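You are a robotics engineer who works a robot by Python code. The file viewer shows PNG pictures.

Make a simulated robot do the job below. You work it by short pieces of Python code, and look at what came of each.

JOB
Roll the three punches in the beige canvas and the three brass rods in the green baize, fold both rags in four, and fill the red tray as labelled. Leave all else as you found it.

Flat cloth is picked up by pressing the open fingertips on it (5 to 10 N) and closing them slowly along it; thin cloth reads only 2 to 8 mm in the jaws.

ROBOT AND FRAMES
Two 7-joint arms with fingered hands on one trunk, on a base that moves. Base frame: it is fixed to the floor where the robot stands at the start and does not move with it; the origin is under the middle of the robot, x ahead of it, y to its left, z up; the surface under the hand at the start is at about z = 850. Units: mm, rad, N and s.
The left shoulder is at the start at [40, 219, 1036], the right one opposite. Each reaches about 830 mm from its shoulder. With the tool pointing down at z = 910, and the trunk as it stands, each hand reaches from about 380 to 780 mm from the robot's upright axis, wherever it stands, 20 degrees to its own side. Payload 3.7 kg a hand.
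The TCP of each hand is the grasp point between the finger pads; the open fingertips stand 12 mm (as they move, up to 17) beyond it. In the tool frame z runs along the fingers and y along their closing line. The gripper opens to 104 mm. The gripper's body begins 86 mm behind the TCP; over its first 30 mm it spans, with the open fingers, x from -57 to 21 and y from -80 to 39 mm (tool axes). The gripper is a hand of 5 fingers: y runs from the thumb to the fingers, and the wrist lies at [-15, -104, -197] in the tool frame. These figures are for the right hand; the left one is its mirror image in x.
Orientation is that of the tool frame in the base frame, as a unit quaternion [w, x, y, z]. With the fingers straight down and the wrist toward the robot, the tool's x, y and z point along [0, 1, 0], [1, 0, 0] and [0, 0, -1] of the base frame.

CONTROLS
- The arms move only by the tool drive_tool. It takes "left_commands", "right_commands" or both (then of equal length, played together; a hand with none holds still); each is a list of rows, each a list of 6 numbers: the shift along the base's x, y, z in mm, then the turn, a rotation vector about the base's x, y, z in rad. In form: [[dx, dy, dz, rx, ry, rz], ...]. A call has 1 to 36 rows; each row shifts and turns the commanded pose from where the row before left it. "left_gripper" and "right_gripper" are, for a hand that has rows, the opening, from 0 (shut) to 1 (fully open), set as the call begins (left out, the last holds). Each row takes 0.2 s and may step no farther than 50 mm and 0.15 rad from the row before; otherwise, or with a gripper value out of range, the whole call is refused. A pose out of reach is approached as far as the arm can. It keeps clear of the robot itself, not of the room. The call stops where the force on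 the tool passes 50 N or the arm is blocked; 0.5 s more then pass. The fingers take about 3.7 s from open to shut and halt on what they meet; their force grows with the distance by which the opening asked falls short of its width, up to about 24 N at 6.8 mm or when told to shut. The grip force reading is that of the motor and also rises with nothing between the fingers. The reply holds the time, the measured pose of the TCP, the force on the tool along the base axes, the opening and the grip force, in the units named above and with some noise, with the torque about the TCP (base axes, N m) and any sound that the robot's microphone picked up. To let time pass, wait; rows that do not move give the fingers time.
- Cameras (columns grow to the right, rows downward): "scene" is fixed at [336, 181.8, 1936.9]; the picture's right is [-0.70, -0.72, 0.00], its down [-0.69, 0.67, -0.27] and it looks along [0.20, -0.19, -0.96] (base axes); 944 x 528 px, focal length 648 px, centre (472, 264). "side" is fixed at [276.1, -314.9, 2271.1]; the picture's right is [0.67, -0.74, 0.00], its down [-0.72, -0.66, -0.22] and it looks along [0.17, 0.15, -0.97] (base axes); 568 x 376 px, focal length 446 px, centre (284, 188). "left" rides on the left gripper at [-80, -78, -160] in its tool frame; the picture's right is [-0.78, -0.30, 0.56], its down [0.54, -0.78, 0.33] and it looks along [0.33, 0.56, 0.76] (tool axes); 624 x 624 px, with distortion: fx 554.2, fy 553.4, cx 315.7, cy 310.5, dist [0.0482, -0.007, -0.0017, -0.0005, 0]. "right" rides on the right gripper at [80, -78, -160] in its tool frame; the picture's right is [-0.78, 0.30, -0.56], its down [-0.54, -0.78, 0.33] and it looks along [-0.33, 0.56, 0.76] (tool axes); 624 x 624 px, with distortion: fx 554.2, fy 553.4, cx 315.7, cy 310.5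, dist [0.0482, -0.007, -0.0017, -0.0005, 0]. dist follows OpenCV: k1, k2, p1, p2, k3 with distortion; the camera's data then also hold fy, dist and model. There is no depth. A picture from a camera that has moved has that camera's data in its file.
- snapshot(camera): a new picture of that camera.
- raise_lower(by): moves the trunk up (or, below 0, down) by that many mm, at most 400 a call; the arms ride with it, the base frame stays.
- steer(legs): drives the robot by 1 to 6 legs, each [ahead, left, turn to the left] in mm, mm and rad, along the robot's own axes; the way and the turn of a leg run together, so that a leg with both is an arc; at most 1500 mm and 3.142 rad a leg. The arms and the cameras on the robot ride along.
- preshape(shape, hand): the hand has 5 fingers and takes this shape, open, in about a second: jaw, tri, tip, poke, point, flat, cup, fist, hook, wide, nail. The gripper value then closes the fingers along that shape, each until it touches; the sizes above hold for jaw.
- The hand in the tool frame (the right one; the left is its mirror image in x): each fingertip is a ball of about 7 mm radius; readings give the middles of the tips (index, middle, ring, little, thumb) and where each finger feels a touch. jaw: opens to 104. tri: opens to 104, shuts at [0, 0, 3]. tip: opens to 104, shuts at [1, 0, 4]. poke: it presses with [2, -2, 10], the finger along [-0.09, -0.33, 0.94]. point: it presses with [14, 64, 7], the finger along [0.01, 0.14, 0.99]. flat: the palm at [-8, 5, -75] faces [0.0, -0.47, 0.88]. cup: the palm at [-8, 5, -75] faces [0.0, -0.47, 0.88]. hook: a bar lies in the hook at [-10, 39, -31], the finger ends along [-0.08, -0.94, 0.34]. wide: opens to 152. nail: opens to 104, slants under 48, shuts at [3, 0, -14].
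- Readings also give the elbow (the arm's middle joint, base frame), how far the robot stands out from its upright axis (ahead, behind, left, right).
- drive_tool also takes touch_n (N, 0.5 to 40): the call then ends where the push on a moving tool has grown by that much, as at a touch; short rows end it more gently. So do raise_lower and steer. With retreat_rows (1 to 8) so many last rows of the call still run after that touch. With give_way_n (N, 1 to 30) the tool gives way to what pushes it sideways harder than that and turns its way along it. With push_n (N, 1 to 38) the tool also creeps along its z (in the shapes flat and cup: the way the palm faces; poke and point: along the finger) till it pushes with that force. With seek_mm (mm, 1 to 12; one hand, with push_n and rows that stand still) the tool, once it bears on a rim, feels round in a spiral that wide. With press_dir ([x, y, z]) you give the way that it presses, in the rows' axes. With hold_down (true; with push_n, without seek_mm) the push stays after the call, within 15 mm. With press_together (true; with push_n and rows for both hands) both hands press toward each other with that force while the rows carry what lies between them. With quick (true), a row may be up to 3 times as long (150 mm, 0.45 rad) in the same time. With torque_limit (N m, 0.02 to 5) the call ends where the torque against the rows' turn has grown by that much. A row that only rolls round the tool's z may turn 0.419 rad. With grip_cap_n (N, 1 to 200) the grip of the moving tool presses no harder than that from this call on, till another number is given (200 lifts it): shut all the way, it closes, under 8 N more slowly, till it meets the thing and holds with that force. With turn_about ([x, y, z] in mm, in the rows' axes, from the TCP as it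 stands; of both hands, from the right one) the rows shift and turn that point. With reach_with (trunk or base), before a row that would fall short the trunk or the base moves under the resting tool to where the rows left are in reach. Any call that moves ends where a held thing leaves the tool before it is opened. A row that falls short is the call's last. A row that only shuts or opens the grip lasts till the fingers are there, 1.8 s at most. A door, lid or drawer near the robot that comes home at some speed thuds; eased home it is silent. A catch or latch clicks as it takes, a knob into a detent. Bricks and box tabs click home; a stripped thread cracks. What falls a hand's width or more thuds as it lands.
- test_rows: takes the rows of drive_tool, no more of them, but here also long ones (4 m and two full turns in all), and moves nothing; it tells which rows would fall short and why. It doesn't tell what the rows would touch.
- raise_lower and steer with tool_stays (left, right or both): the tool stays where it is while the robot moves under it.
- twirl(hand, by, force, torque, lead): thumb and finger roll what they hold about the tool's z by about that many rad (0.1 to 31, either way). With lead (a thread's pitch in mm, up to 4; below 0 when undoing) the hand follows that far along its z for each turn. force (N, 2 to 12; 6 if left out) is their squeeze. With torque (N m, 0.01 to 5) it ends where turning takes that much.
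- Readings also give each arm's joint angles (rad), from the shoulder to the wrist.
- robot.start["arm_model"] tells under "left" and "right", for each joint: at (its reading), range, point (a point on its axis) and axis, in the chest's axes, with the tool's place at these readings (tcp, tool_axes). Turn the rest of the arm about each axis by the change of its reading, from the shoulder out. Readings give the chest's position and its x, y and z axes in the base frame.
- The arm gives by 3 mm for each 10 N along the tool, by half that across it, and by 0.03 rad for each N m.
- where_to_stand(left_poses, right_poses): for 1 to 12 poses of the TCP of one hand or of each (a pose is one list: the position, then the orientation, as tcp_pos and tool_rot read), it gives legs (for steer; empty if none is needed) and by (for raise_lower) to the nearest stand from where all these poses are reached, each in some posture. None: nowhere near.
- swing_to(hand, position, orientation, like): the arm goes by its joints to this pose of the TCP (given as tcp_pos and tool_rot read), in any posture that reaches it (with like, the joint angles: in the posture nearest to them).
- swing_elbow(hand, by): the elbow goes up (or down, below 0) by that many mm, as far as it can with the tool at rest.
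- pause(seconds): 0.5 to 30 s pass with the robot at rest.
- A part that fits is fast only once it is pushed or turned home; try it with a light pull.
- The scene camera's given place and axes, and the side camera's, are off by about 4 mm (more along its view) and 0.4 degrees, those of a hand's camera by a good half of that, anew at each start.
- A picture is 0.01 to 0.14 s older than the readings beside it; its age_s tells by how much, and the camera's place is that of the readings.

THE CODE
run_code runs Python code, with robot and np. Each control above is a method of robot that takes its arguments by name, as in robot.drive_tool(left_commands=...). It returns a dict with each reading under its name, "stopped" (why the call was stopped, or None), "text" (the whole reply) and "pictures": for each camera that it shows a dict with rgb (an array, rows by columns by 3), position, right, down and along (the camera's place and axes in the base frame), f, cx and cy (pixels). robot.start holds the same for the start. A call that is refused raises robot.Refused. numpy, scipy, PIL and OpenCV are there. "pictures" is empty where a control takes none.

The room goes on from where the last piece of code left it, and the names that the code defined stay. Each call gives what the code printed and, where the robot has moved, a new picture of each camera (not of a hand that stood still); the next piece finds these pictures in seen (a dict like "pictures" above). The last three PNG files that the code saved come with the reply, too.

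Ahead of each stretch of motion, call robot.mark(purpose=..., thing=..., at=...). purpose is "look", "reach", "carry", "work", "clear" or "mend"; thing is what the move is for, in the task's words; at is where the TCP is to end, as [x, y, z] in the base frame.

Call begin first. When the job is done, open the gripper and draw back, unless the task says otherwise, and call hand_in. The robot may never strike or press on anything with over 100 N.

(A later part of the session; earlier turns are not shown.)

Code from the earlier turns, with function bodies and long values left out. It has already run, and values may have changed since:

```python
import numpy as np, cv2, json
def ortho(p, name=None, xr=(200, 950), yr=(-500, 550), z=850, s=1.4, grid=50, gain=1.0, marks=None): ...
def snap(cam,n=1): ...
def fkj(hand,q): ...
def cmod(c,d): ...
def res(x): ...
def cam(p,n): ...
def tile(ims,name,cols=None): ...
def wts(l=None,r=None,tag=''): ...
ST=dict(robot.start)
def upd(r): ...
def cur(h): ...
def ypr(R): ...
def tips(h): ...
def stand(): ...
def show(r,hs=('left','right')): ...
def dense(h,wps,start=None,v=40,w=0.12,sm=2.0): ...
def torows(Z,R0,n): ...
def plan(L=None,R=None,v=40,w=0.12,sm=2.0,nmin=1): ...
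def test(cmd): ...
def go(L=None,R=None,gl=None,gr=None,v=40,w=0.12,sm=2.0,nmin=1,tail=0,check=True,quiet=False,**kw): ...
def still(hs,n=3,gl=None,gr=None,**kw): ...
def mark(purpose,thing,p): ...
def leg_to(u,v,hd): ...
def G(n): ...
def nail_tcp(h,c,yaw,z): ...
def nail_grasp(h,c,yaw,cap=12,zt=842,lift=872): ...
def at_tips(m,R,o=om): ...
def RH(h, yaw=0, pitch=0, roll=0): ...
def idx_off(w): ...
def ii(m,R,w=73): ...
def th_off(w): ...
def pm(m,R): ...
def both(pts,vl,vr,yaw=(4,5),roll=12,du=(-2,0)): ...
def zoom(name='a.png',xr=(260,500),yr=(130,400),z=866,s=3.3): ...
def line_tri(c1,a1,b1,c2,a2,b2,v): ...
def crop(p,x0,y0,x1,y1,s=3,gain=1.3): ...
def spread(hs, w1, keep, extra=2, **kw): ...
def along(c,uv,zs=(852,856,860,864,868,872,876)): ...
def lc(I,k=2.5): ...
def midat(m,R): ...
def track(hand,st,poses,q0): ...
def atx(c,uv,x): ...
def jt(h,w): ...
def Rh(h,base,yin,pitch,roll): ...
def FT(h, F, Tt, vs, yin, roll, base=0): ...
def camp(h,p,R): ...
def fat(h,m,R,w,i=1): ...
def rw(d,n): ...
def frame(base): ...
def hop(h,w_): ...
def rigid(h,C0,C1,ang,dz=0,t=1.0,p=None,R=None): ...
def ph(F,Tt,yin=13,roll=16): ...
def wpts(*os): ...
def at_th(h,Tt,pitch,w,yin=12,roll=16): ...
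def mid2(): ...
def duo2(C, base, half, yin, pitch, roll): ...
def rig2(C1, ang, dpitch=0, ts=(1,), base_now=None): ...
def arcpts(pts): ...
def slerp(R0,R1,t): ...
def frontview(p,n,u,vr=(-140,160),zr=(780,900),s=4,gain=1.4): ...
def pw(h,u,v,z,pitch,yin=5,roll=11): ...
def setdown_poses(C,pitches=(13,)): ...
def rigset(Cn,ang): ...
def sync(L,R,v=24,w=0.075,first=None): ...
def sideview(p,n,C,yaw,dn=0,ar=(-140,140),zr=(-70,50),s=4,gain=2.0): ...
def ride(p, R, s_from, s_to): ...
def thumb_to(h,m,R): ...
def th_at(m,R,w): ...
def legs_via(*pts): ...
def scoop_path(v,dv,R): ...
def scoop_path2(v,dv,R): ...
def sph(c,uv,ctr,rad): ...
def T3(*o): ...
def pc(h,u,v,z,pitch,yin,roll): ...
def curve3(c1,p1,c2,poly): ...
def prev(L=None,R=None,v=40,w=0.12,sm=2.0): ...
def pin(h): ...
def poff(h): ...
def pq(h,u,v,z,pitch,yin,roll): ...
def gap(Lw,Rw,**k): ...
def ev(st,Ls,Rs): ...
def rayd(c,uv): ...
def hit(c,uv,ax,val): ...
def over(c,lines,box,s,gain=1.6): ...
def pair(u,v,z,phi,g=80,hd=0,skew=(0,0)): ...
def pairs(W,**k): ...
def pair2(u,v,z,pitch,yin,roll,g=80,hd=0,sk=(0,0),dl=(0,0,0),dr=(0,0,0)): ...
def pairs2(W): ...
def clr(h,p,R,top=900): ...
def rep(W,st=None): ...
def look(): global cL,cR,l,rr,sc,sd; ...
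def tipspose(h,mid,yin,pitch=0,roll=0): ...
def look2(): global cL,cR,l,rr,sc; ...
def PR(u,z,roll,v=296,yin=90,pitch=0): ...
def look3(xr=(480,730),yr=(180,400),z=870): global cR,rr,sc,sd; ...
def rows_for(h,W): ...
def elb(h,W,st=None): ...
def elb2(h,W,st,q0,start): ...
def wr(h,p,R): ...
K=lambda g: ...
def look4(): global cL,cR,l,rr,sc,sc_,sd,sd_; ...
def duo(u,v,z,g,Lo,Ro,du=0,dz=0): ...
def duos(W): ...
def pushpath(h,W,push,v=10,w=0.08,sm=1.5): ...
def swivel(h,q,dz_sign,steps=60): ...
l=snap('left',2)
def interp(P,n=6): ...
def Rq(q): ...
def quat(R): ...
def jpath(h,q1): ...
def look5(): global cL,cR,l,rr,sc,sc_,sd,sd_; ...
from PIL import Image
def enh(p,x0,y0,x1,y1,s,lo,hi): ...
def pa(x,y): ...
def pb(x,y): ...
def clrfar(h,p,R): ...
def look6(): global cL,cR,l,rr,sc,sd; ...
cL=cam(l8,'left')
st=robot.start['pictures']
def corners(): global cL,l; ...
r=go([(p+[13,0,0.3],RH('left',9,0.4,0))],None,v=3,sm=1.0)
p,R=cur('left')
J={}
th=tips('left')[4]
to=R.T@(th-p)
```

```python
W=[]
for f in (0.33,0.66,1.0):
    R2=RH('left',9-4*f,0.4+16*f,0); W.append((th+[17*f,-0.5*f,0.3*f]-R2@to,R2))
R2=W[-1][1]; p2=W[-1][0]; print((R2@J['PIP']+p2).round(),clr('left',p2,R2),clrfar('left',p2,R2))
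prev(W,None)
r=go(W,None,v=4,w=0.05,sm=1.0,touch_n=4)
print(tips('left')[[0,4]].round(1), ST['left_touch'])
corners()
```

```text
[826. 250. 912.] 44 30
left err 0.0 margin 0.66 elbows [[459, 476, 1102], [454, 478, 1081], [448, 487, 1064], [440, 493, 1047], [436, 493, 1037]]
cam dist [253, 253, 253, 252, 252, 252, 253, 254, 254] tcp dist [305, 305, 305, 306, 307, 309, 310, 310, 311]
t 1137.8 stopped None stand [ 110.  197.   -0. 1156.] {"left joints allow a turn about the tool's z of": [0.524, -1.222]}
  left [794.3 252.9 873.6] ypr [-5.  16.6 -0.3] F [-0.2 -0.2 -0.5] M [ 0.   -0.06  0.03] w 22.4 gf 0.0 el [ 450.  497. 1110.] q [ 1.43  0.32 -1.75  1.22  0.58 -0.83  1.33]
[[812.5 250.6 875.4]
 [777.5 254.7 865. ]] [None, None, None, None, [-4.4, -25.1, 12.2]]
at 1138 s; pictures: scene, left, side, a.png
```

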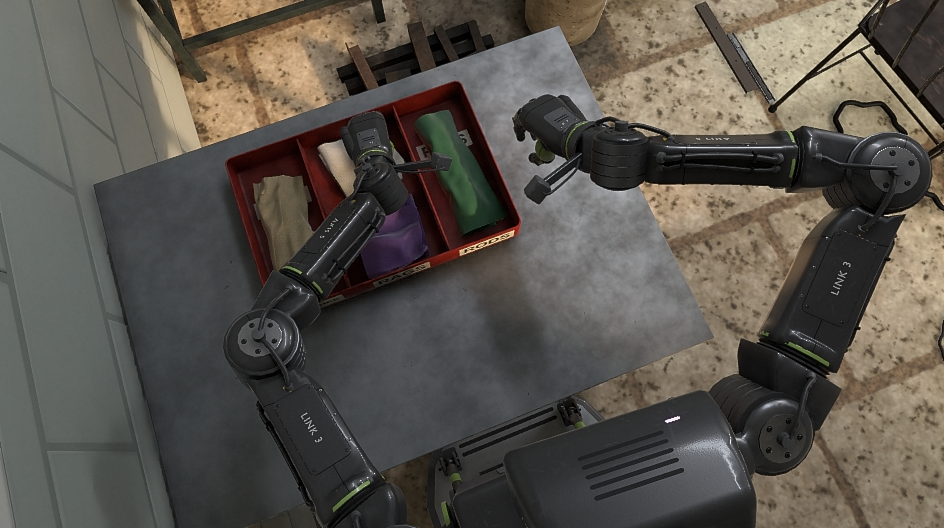

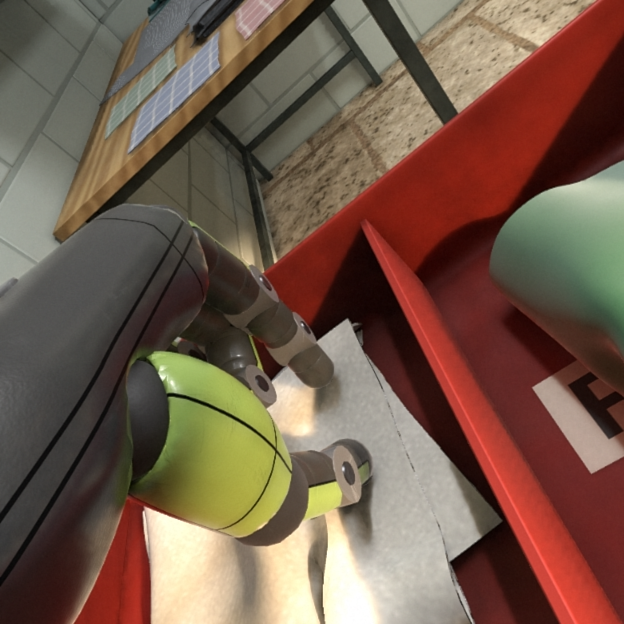

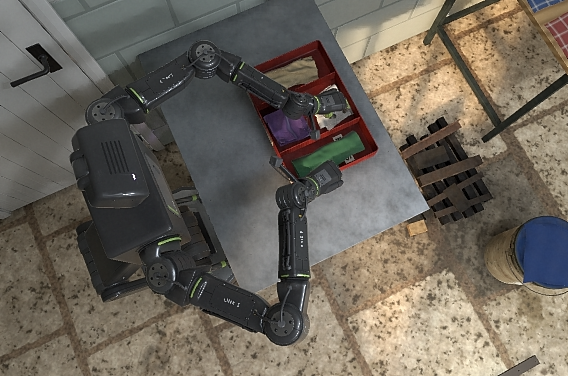

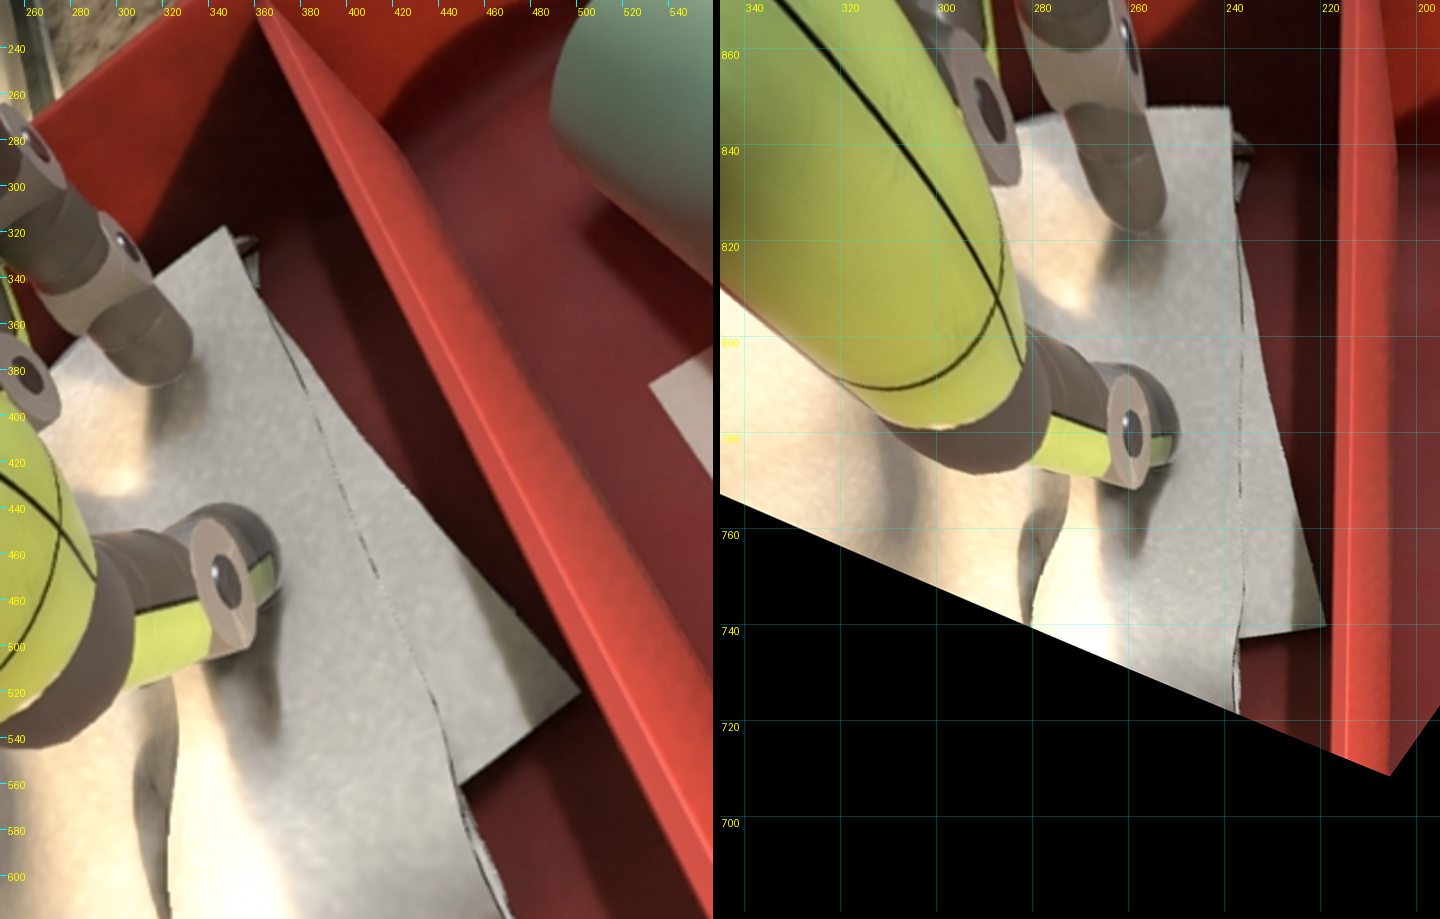

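```python
p,R=cur('left')
W=[(p+[0,0,22],R,10),(p+[-8,4,55],R,25),(np.array([745,330,1000.]),RH('left',3,15,2)),(np.array([700,385,1045.]),RH('left',2,14,3))]
prev(W,None)
mark('clear','white rag',W[-1][0])
r=go(W,None,v=40,gl=0.45)
l=snap('left',4);rr=snap('right',4); cL=cam(l,'left');cR=cam(rr,'right'); sc=cam(snap('scene',4),'scene'); sd=cam(snap('side',4),'side')
tile([crop(l,374,150,624,450,3,1.1),crop(rr,0,40,200,290,3.6,1.2)],'b.png',2)
tile([ortho(c_,None,xr=(680,870),yr=(190,400),z=858,s=4.3,grid=20,gain=1.0) for c_ in (sc,sd)],'a.png',2)
```

```text
left err 0.0 margin 0.68 elbows [[449, 500, 1081], [444, 501, 1066], [439, 530, 1081], [409, 599, 1114], [377, 640, 1140]]
cam dist [254, 252, 243, 226, 206, 198, 202, 216, 224] tcp dist [311, 309, 302, 291, 285, 294, 311, 331, 340]
t 1141.3 stopped None stand [ 110.  197.   -0. 1157.] {"left joints allow a turn about the tool's z of": [2.618, -2.793]}
  left [ 699.8  385.3 1044.8] ypr [-2.1 14.1 -2.7] F [-0.4 -0.2 -0.6] M [ 0.01 -0.08  0.05] w 46.9 gf 0.0 el [ 365.  644. 1198.] q [ 1.76  0.86 -1.65  1.82  0.96 -1.07  1.12]
at 1141 s; pictures: scene, left, side, b.png, a.png
```

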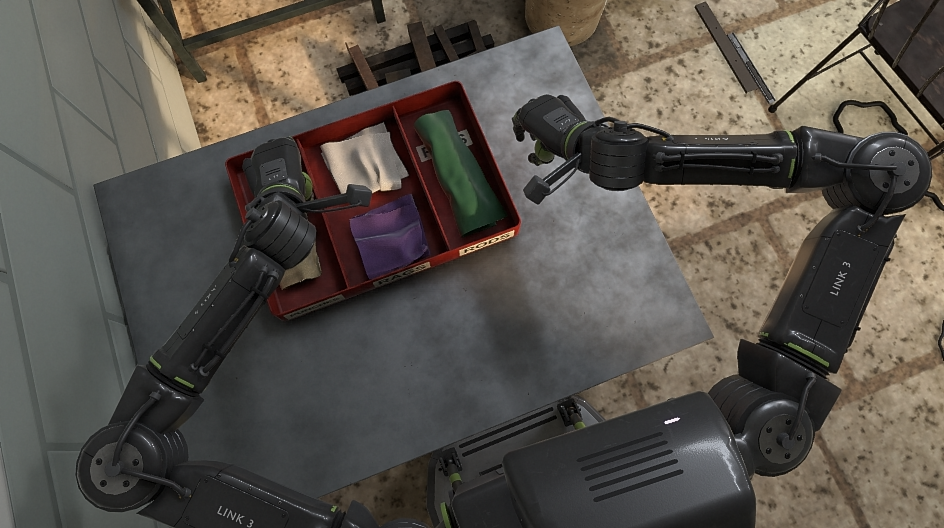

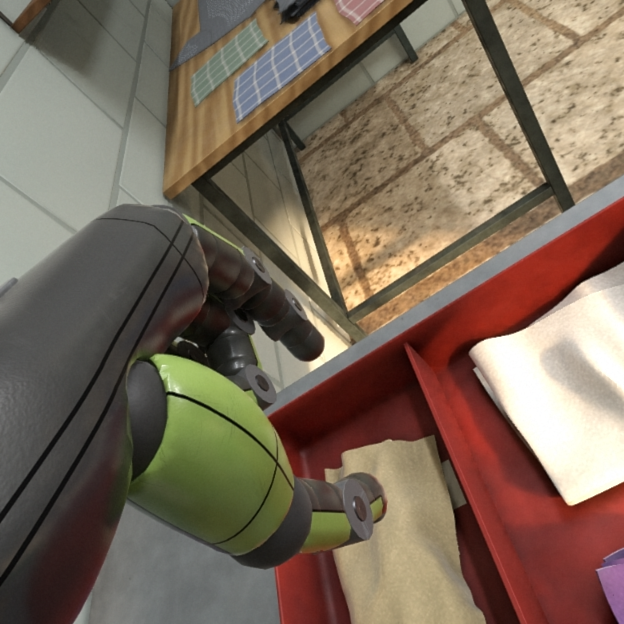

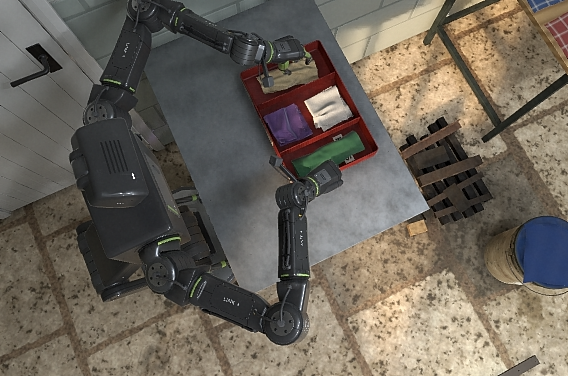

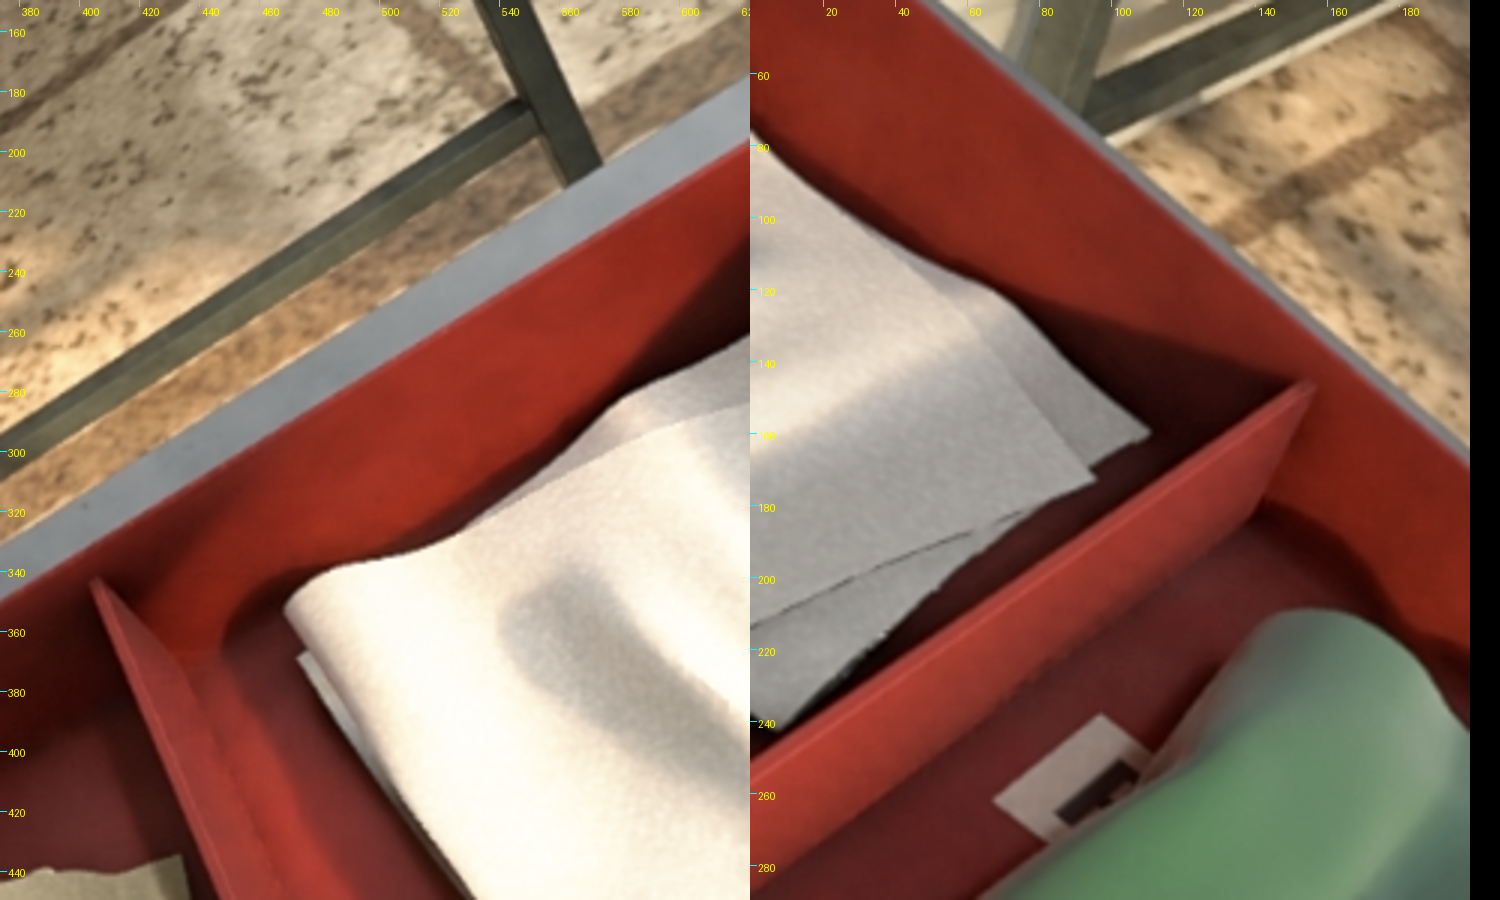

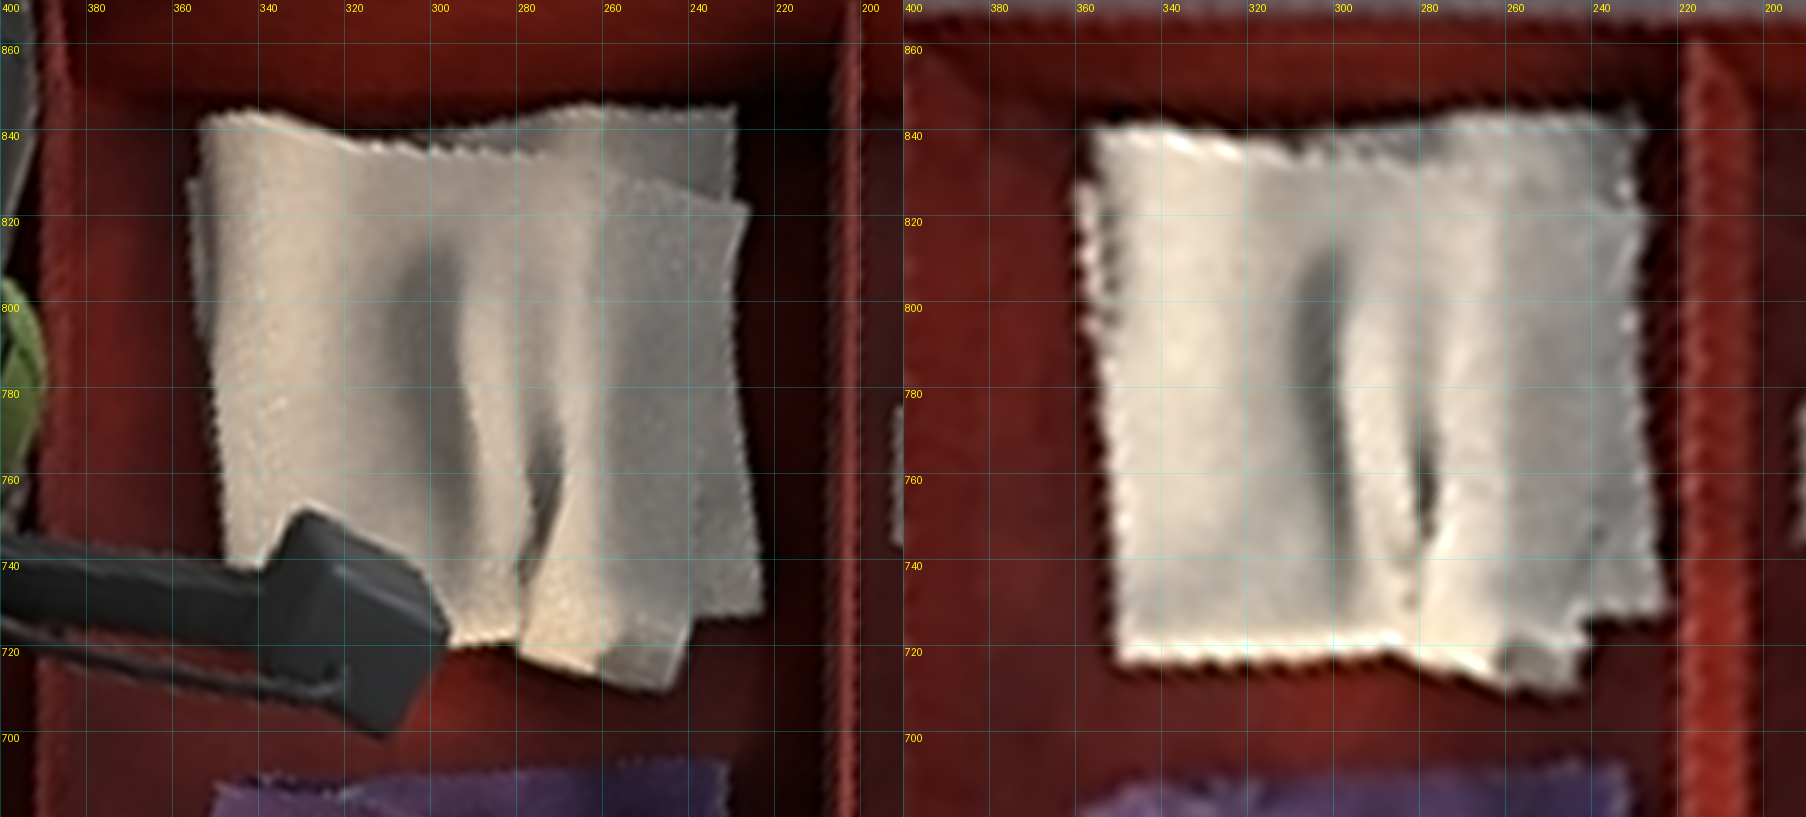

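```python
pl,Rl=cur('left'); pr_,Rr=cur('right')
Lw=[(pl+[0,-20,25],Rl)]; Rw=[(pr_+[-10,-10,28],Rr)]
prev(Lw,Rw)
mark('clear','red tray',pl+[-230,-30,25])
r=go(Lw,Rw,gl=1.0,gr=1.0,v=12,sm=1.2,quiet=True)
r=upd(robot.steer(legs=legs_via((-120,185,0)))); show(r)
sc=cam(snap('scene',6),'scene'); sd=cam(snap('side',6),'side')
tile([ortho(c_,None,xr=(520,890),yr=(50,560),z=862,s=1.85,grid=50,gain=1.5) for c_ in (sc,sd)],'c.png',2)
```

```text
left err 0.0 margin 0.68 elbows [[371, 645, 1181], [375, 642, 1168], [380, 637, 1167], [384, 632, 1171], [386, 630, 1175]]
right err 0.0 margin 0.43 elbows [[362, -256, 1203], [364, -257, 1184], [361, -260, 1183], [358, -262, 1186], [356, -263, 1189]]
cam dist [222, 222, 222, 220, 220, 219, 217, 217, 217] tcp dist [340, 339, 339, 337, 336, 335, 333, 333, 332]
t 1145.6 stopped None stand [-135.  182.   -0. 1157.] {}
  left [ 461.3  355.5 1070.3] ypr [-1.9 14.3 -2.6] F [-0.1 -0.5 -1. ] M [ 0.02 -0.11  0.08] w 92.0 gf 0.0 el [ 136.  619. 1210.] q [ 1.8   0.8  -1.62  1.8   1.   -1.13  1.13]
  right [ 376.8   35.  1068.3] ypr [ 9.5 10.   3.2] F [-1.4 -0.6  0.1] M [ 0.07 -0.18  0.  ] w 91.7 gf 0.0 el [ 102. -270. 1247.] q [ 2.03  0.9  -1.82  2.07  1.16 -1.08  1.17]
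at 1147 s; pictures: scene, right, left, side, c.png
```

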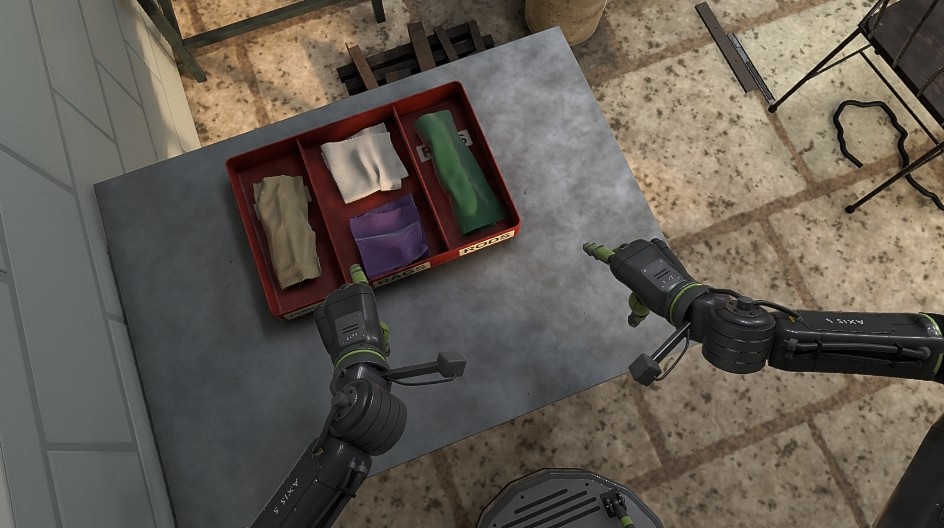

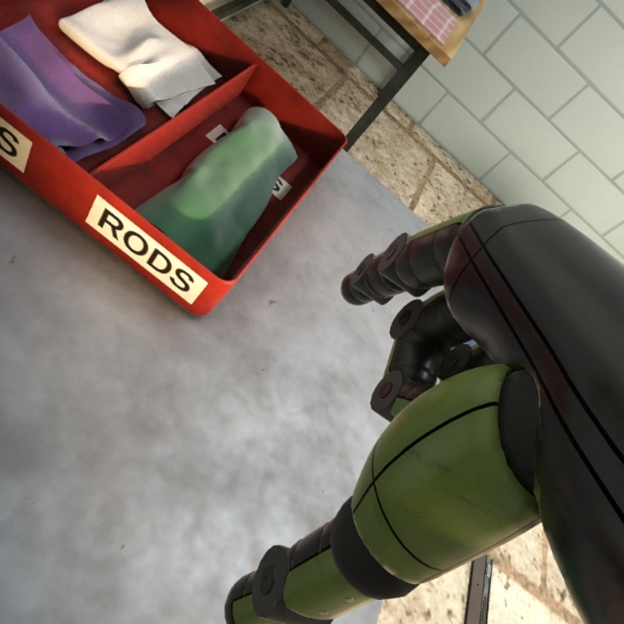

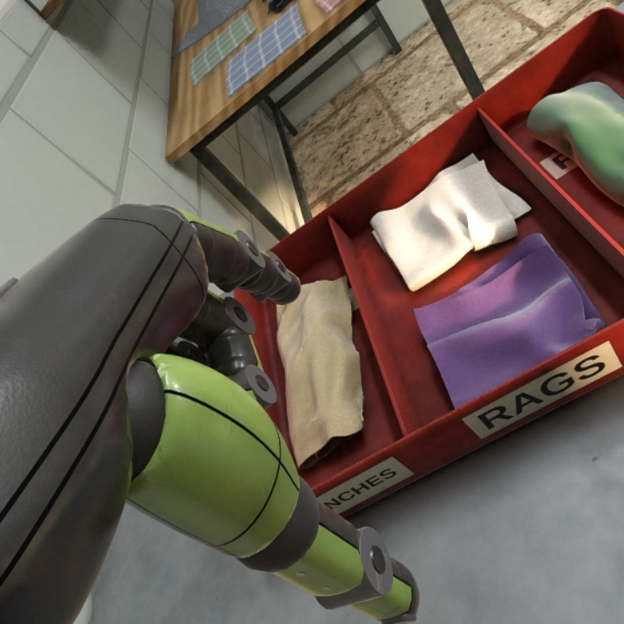

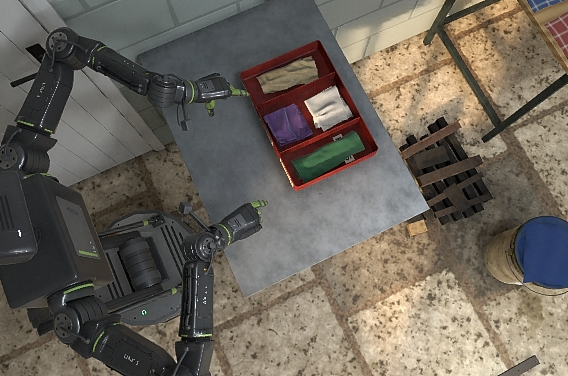

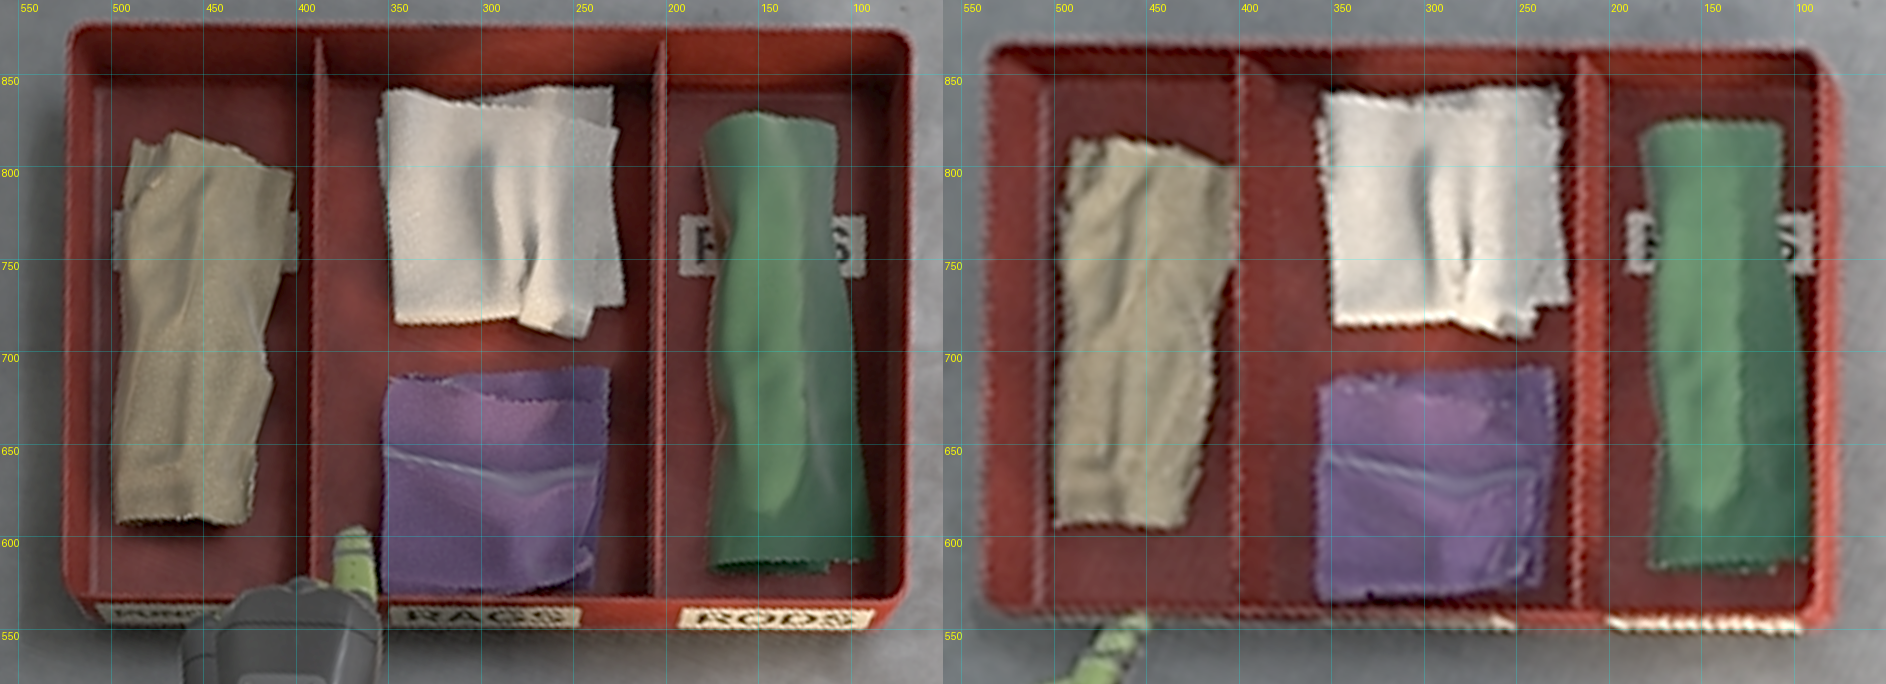

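```python
n1=snap('scene',4); n2=snap('side',4); l=snap('left',5); rr=snap('right',5)
tile([Image.fromarray(st['scene']['rgb']),Image.fromarray(n1['rgb'])],'a.png',2)
tile([Image.fromarray(st['side']['rgb']).resize((909,602)),Image.fromarray(n2['rgb']).resize((909,602))],'b.png',2)
tile([crop(l,260,130,624,490,2.6,1.4),crop(rr,0,0,320,320,2.9,1.4)],'c.png',2)
```

```text
at 1150 s; pictures: a.png, b.png, c.png
```

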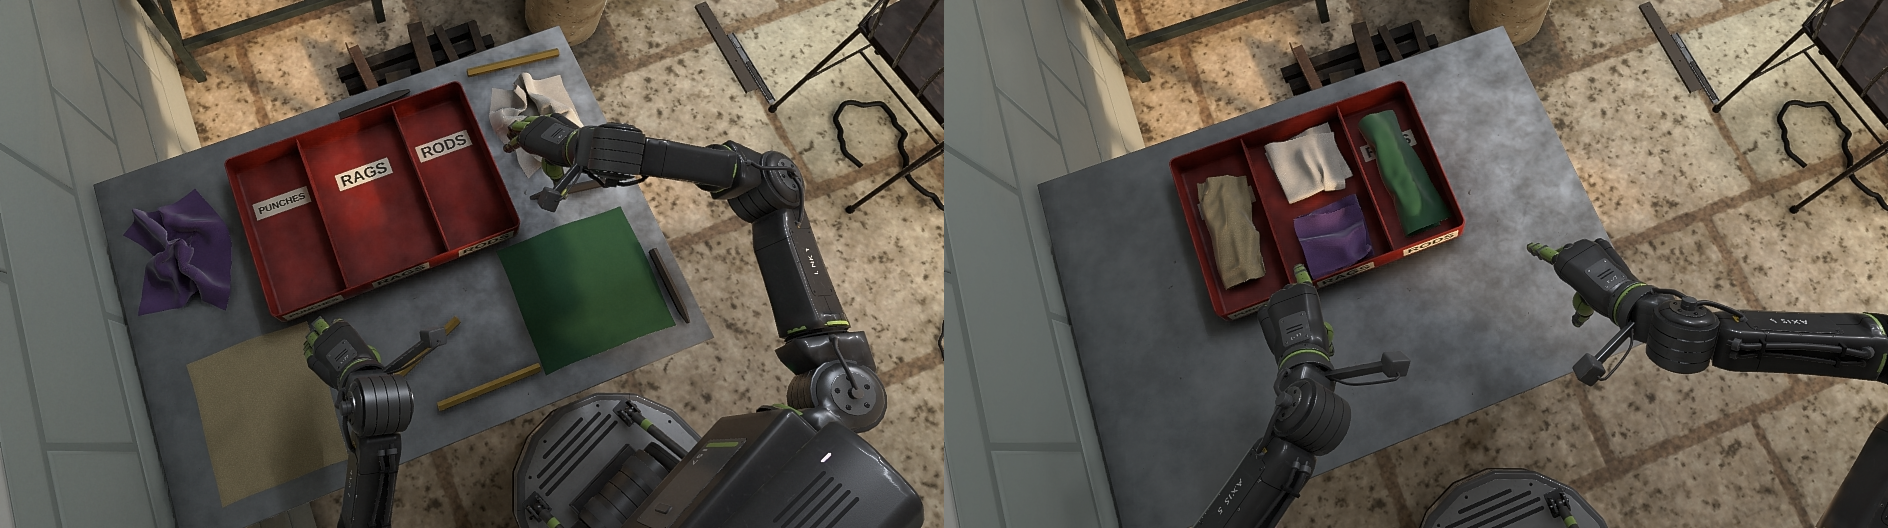

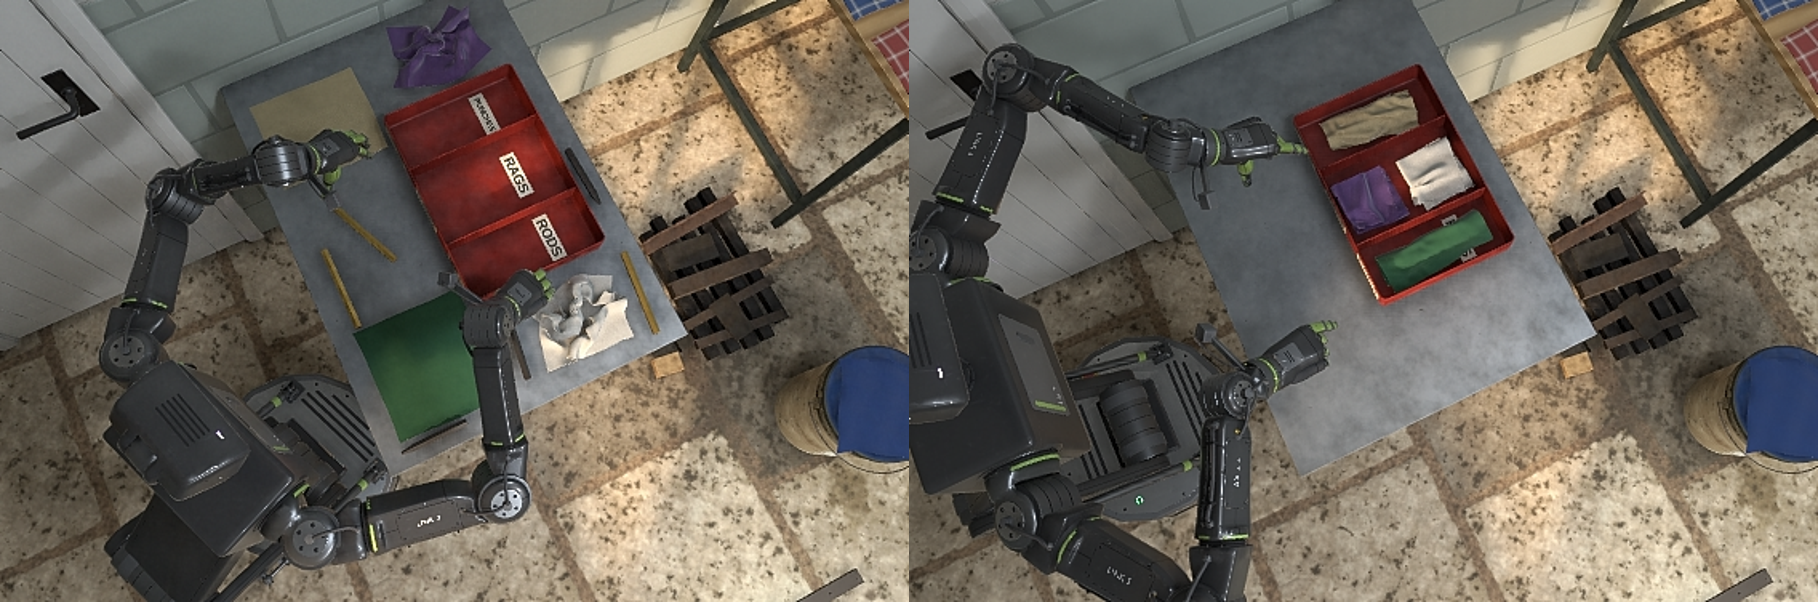

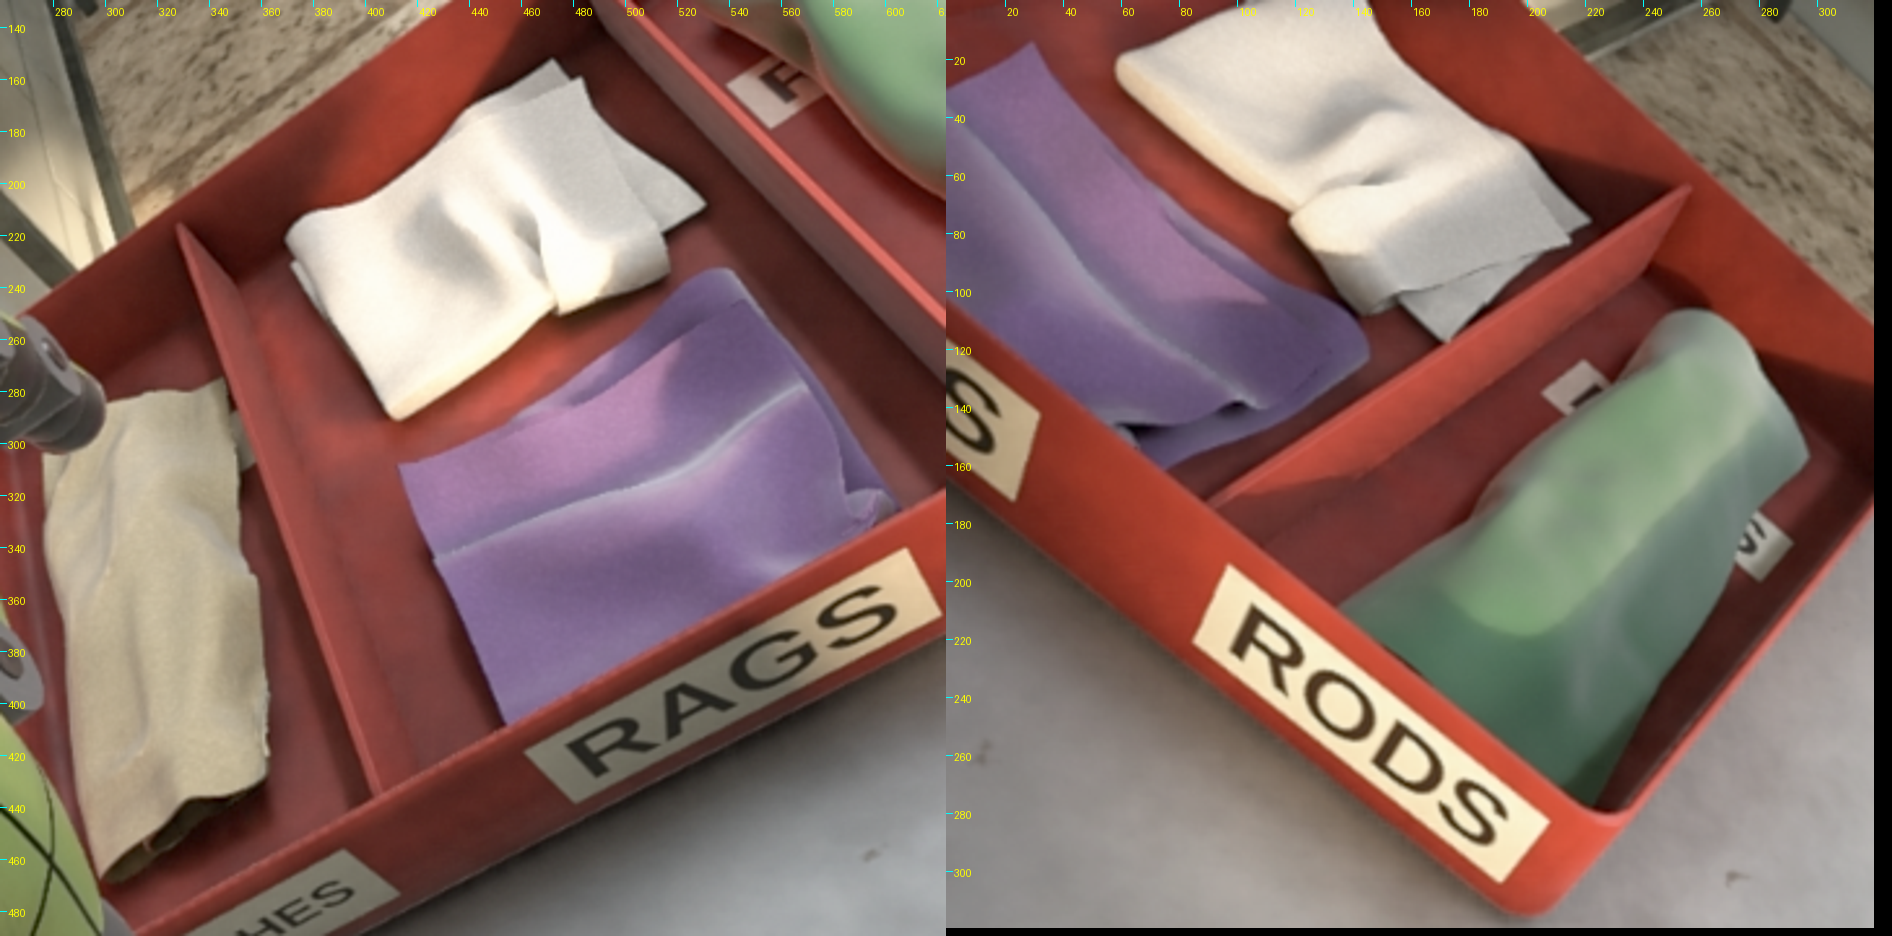

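Request:
hand_in()

```text
Handed in.
```

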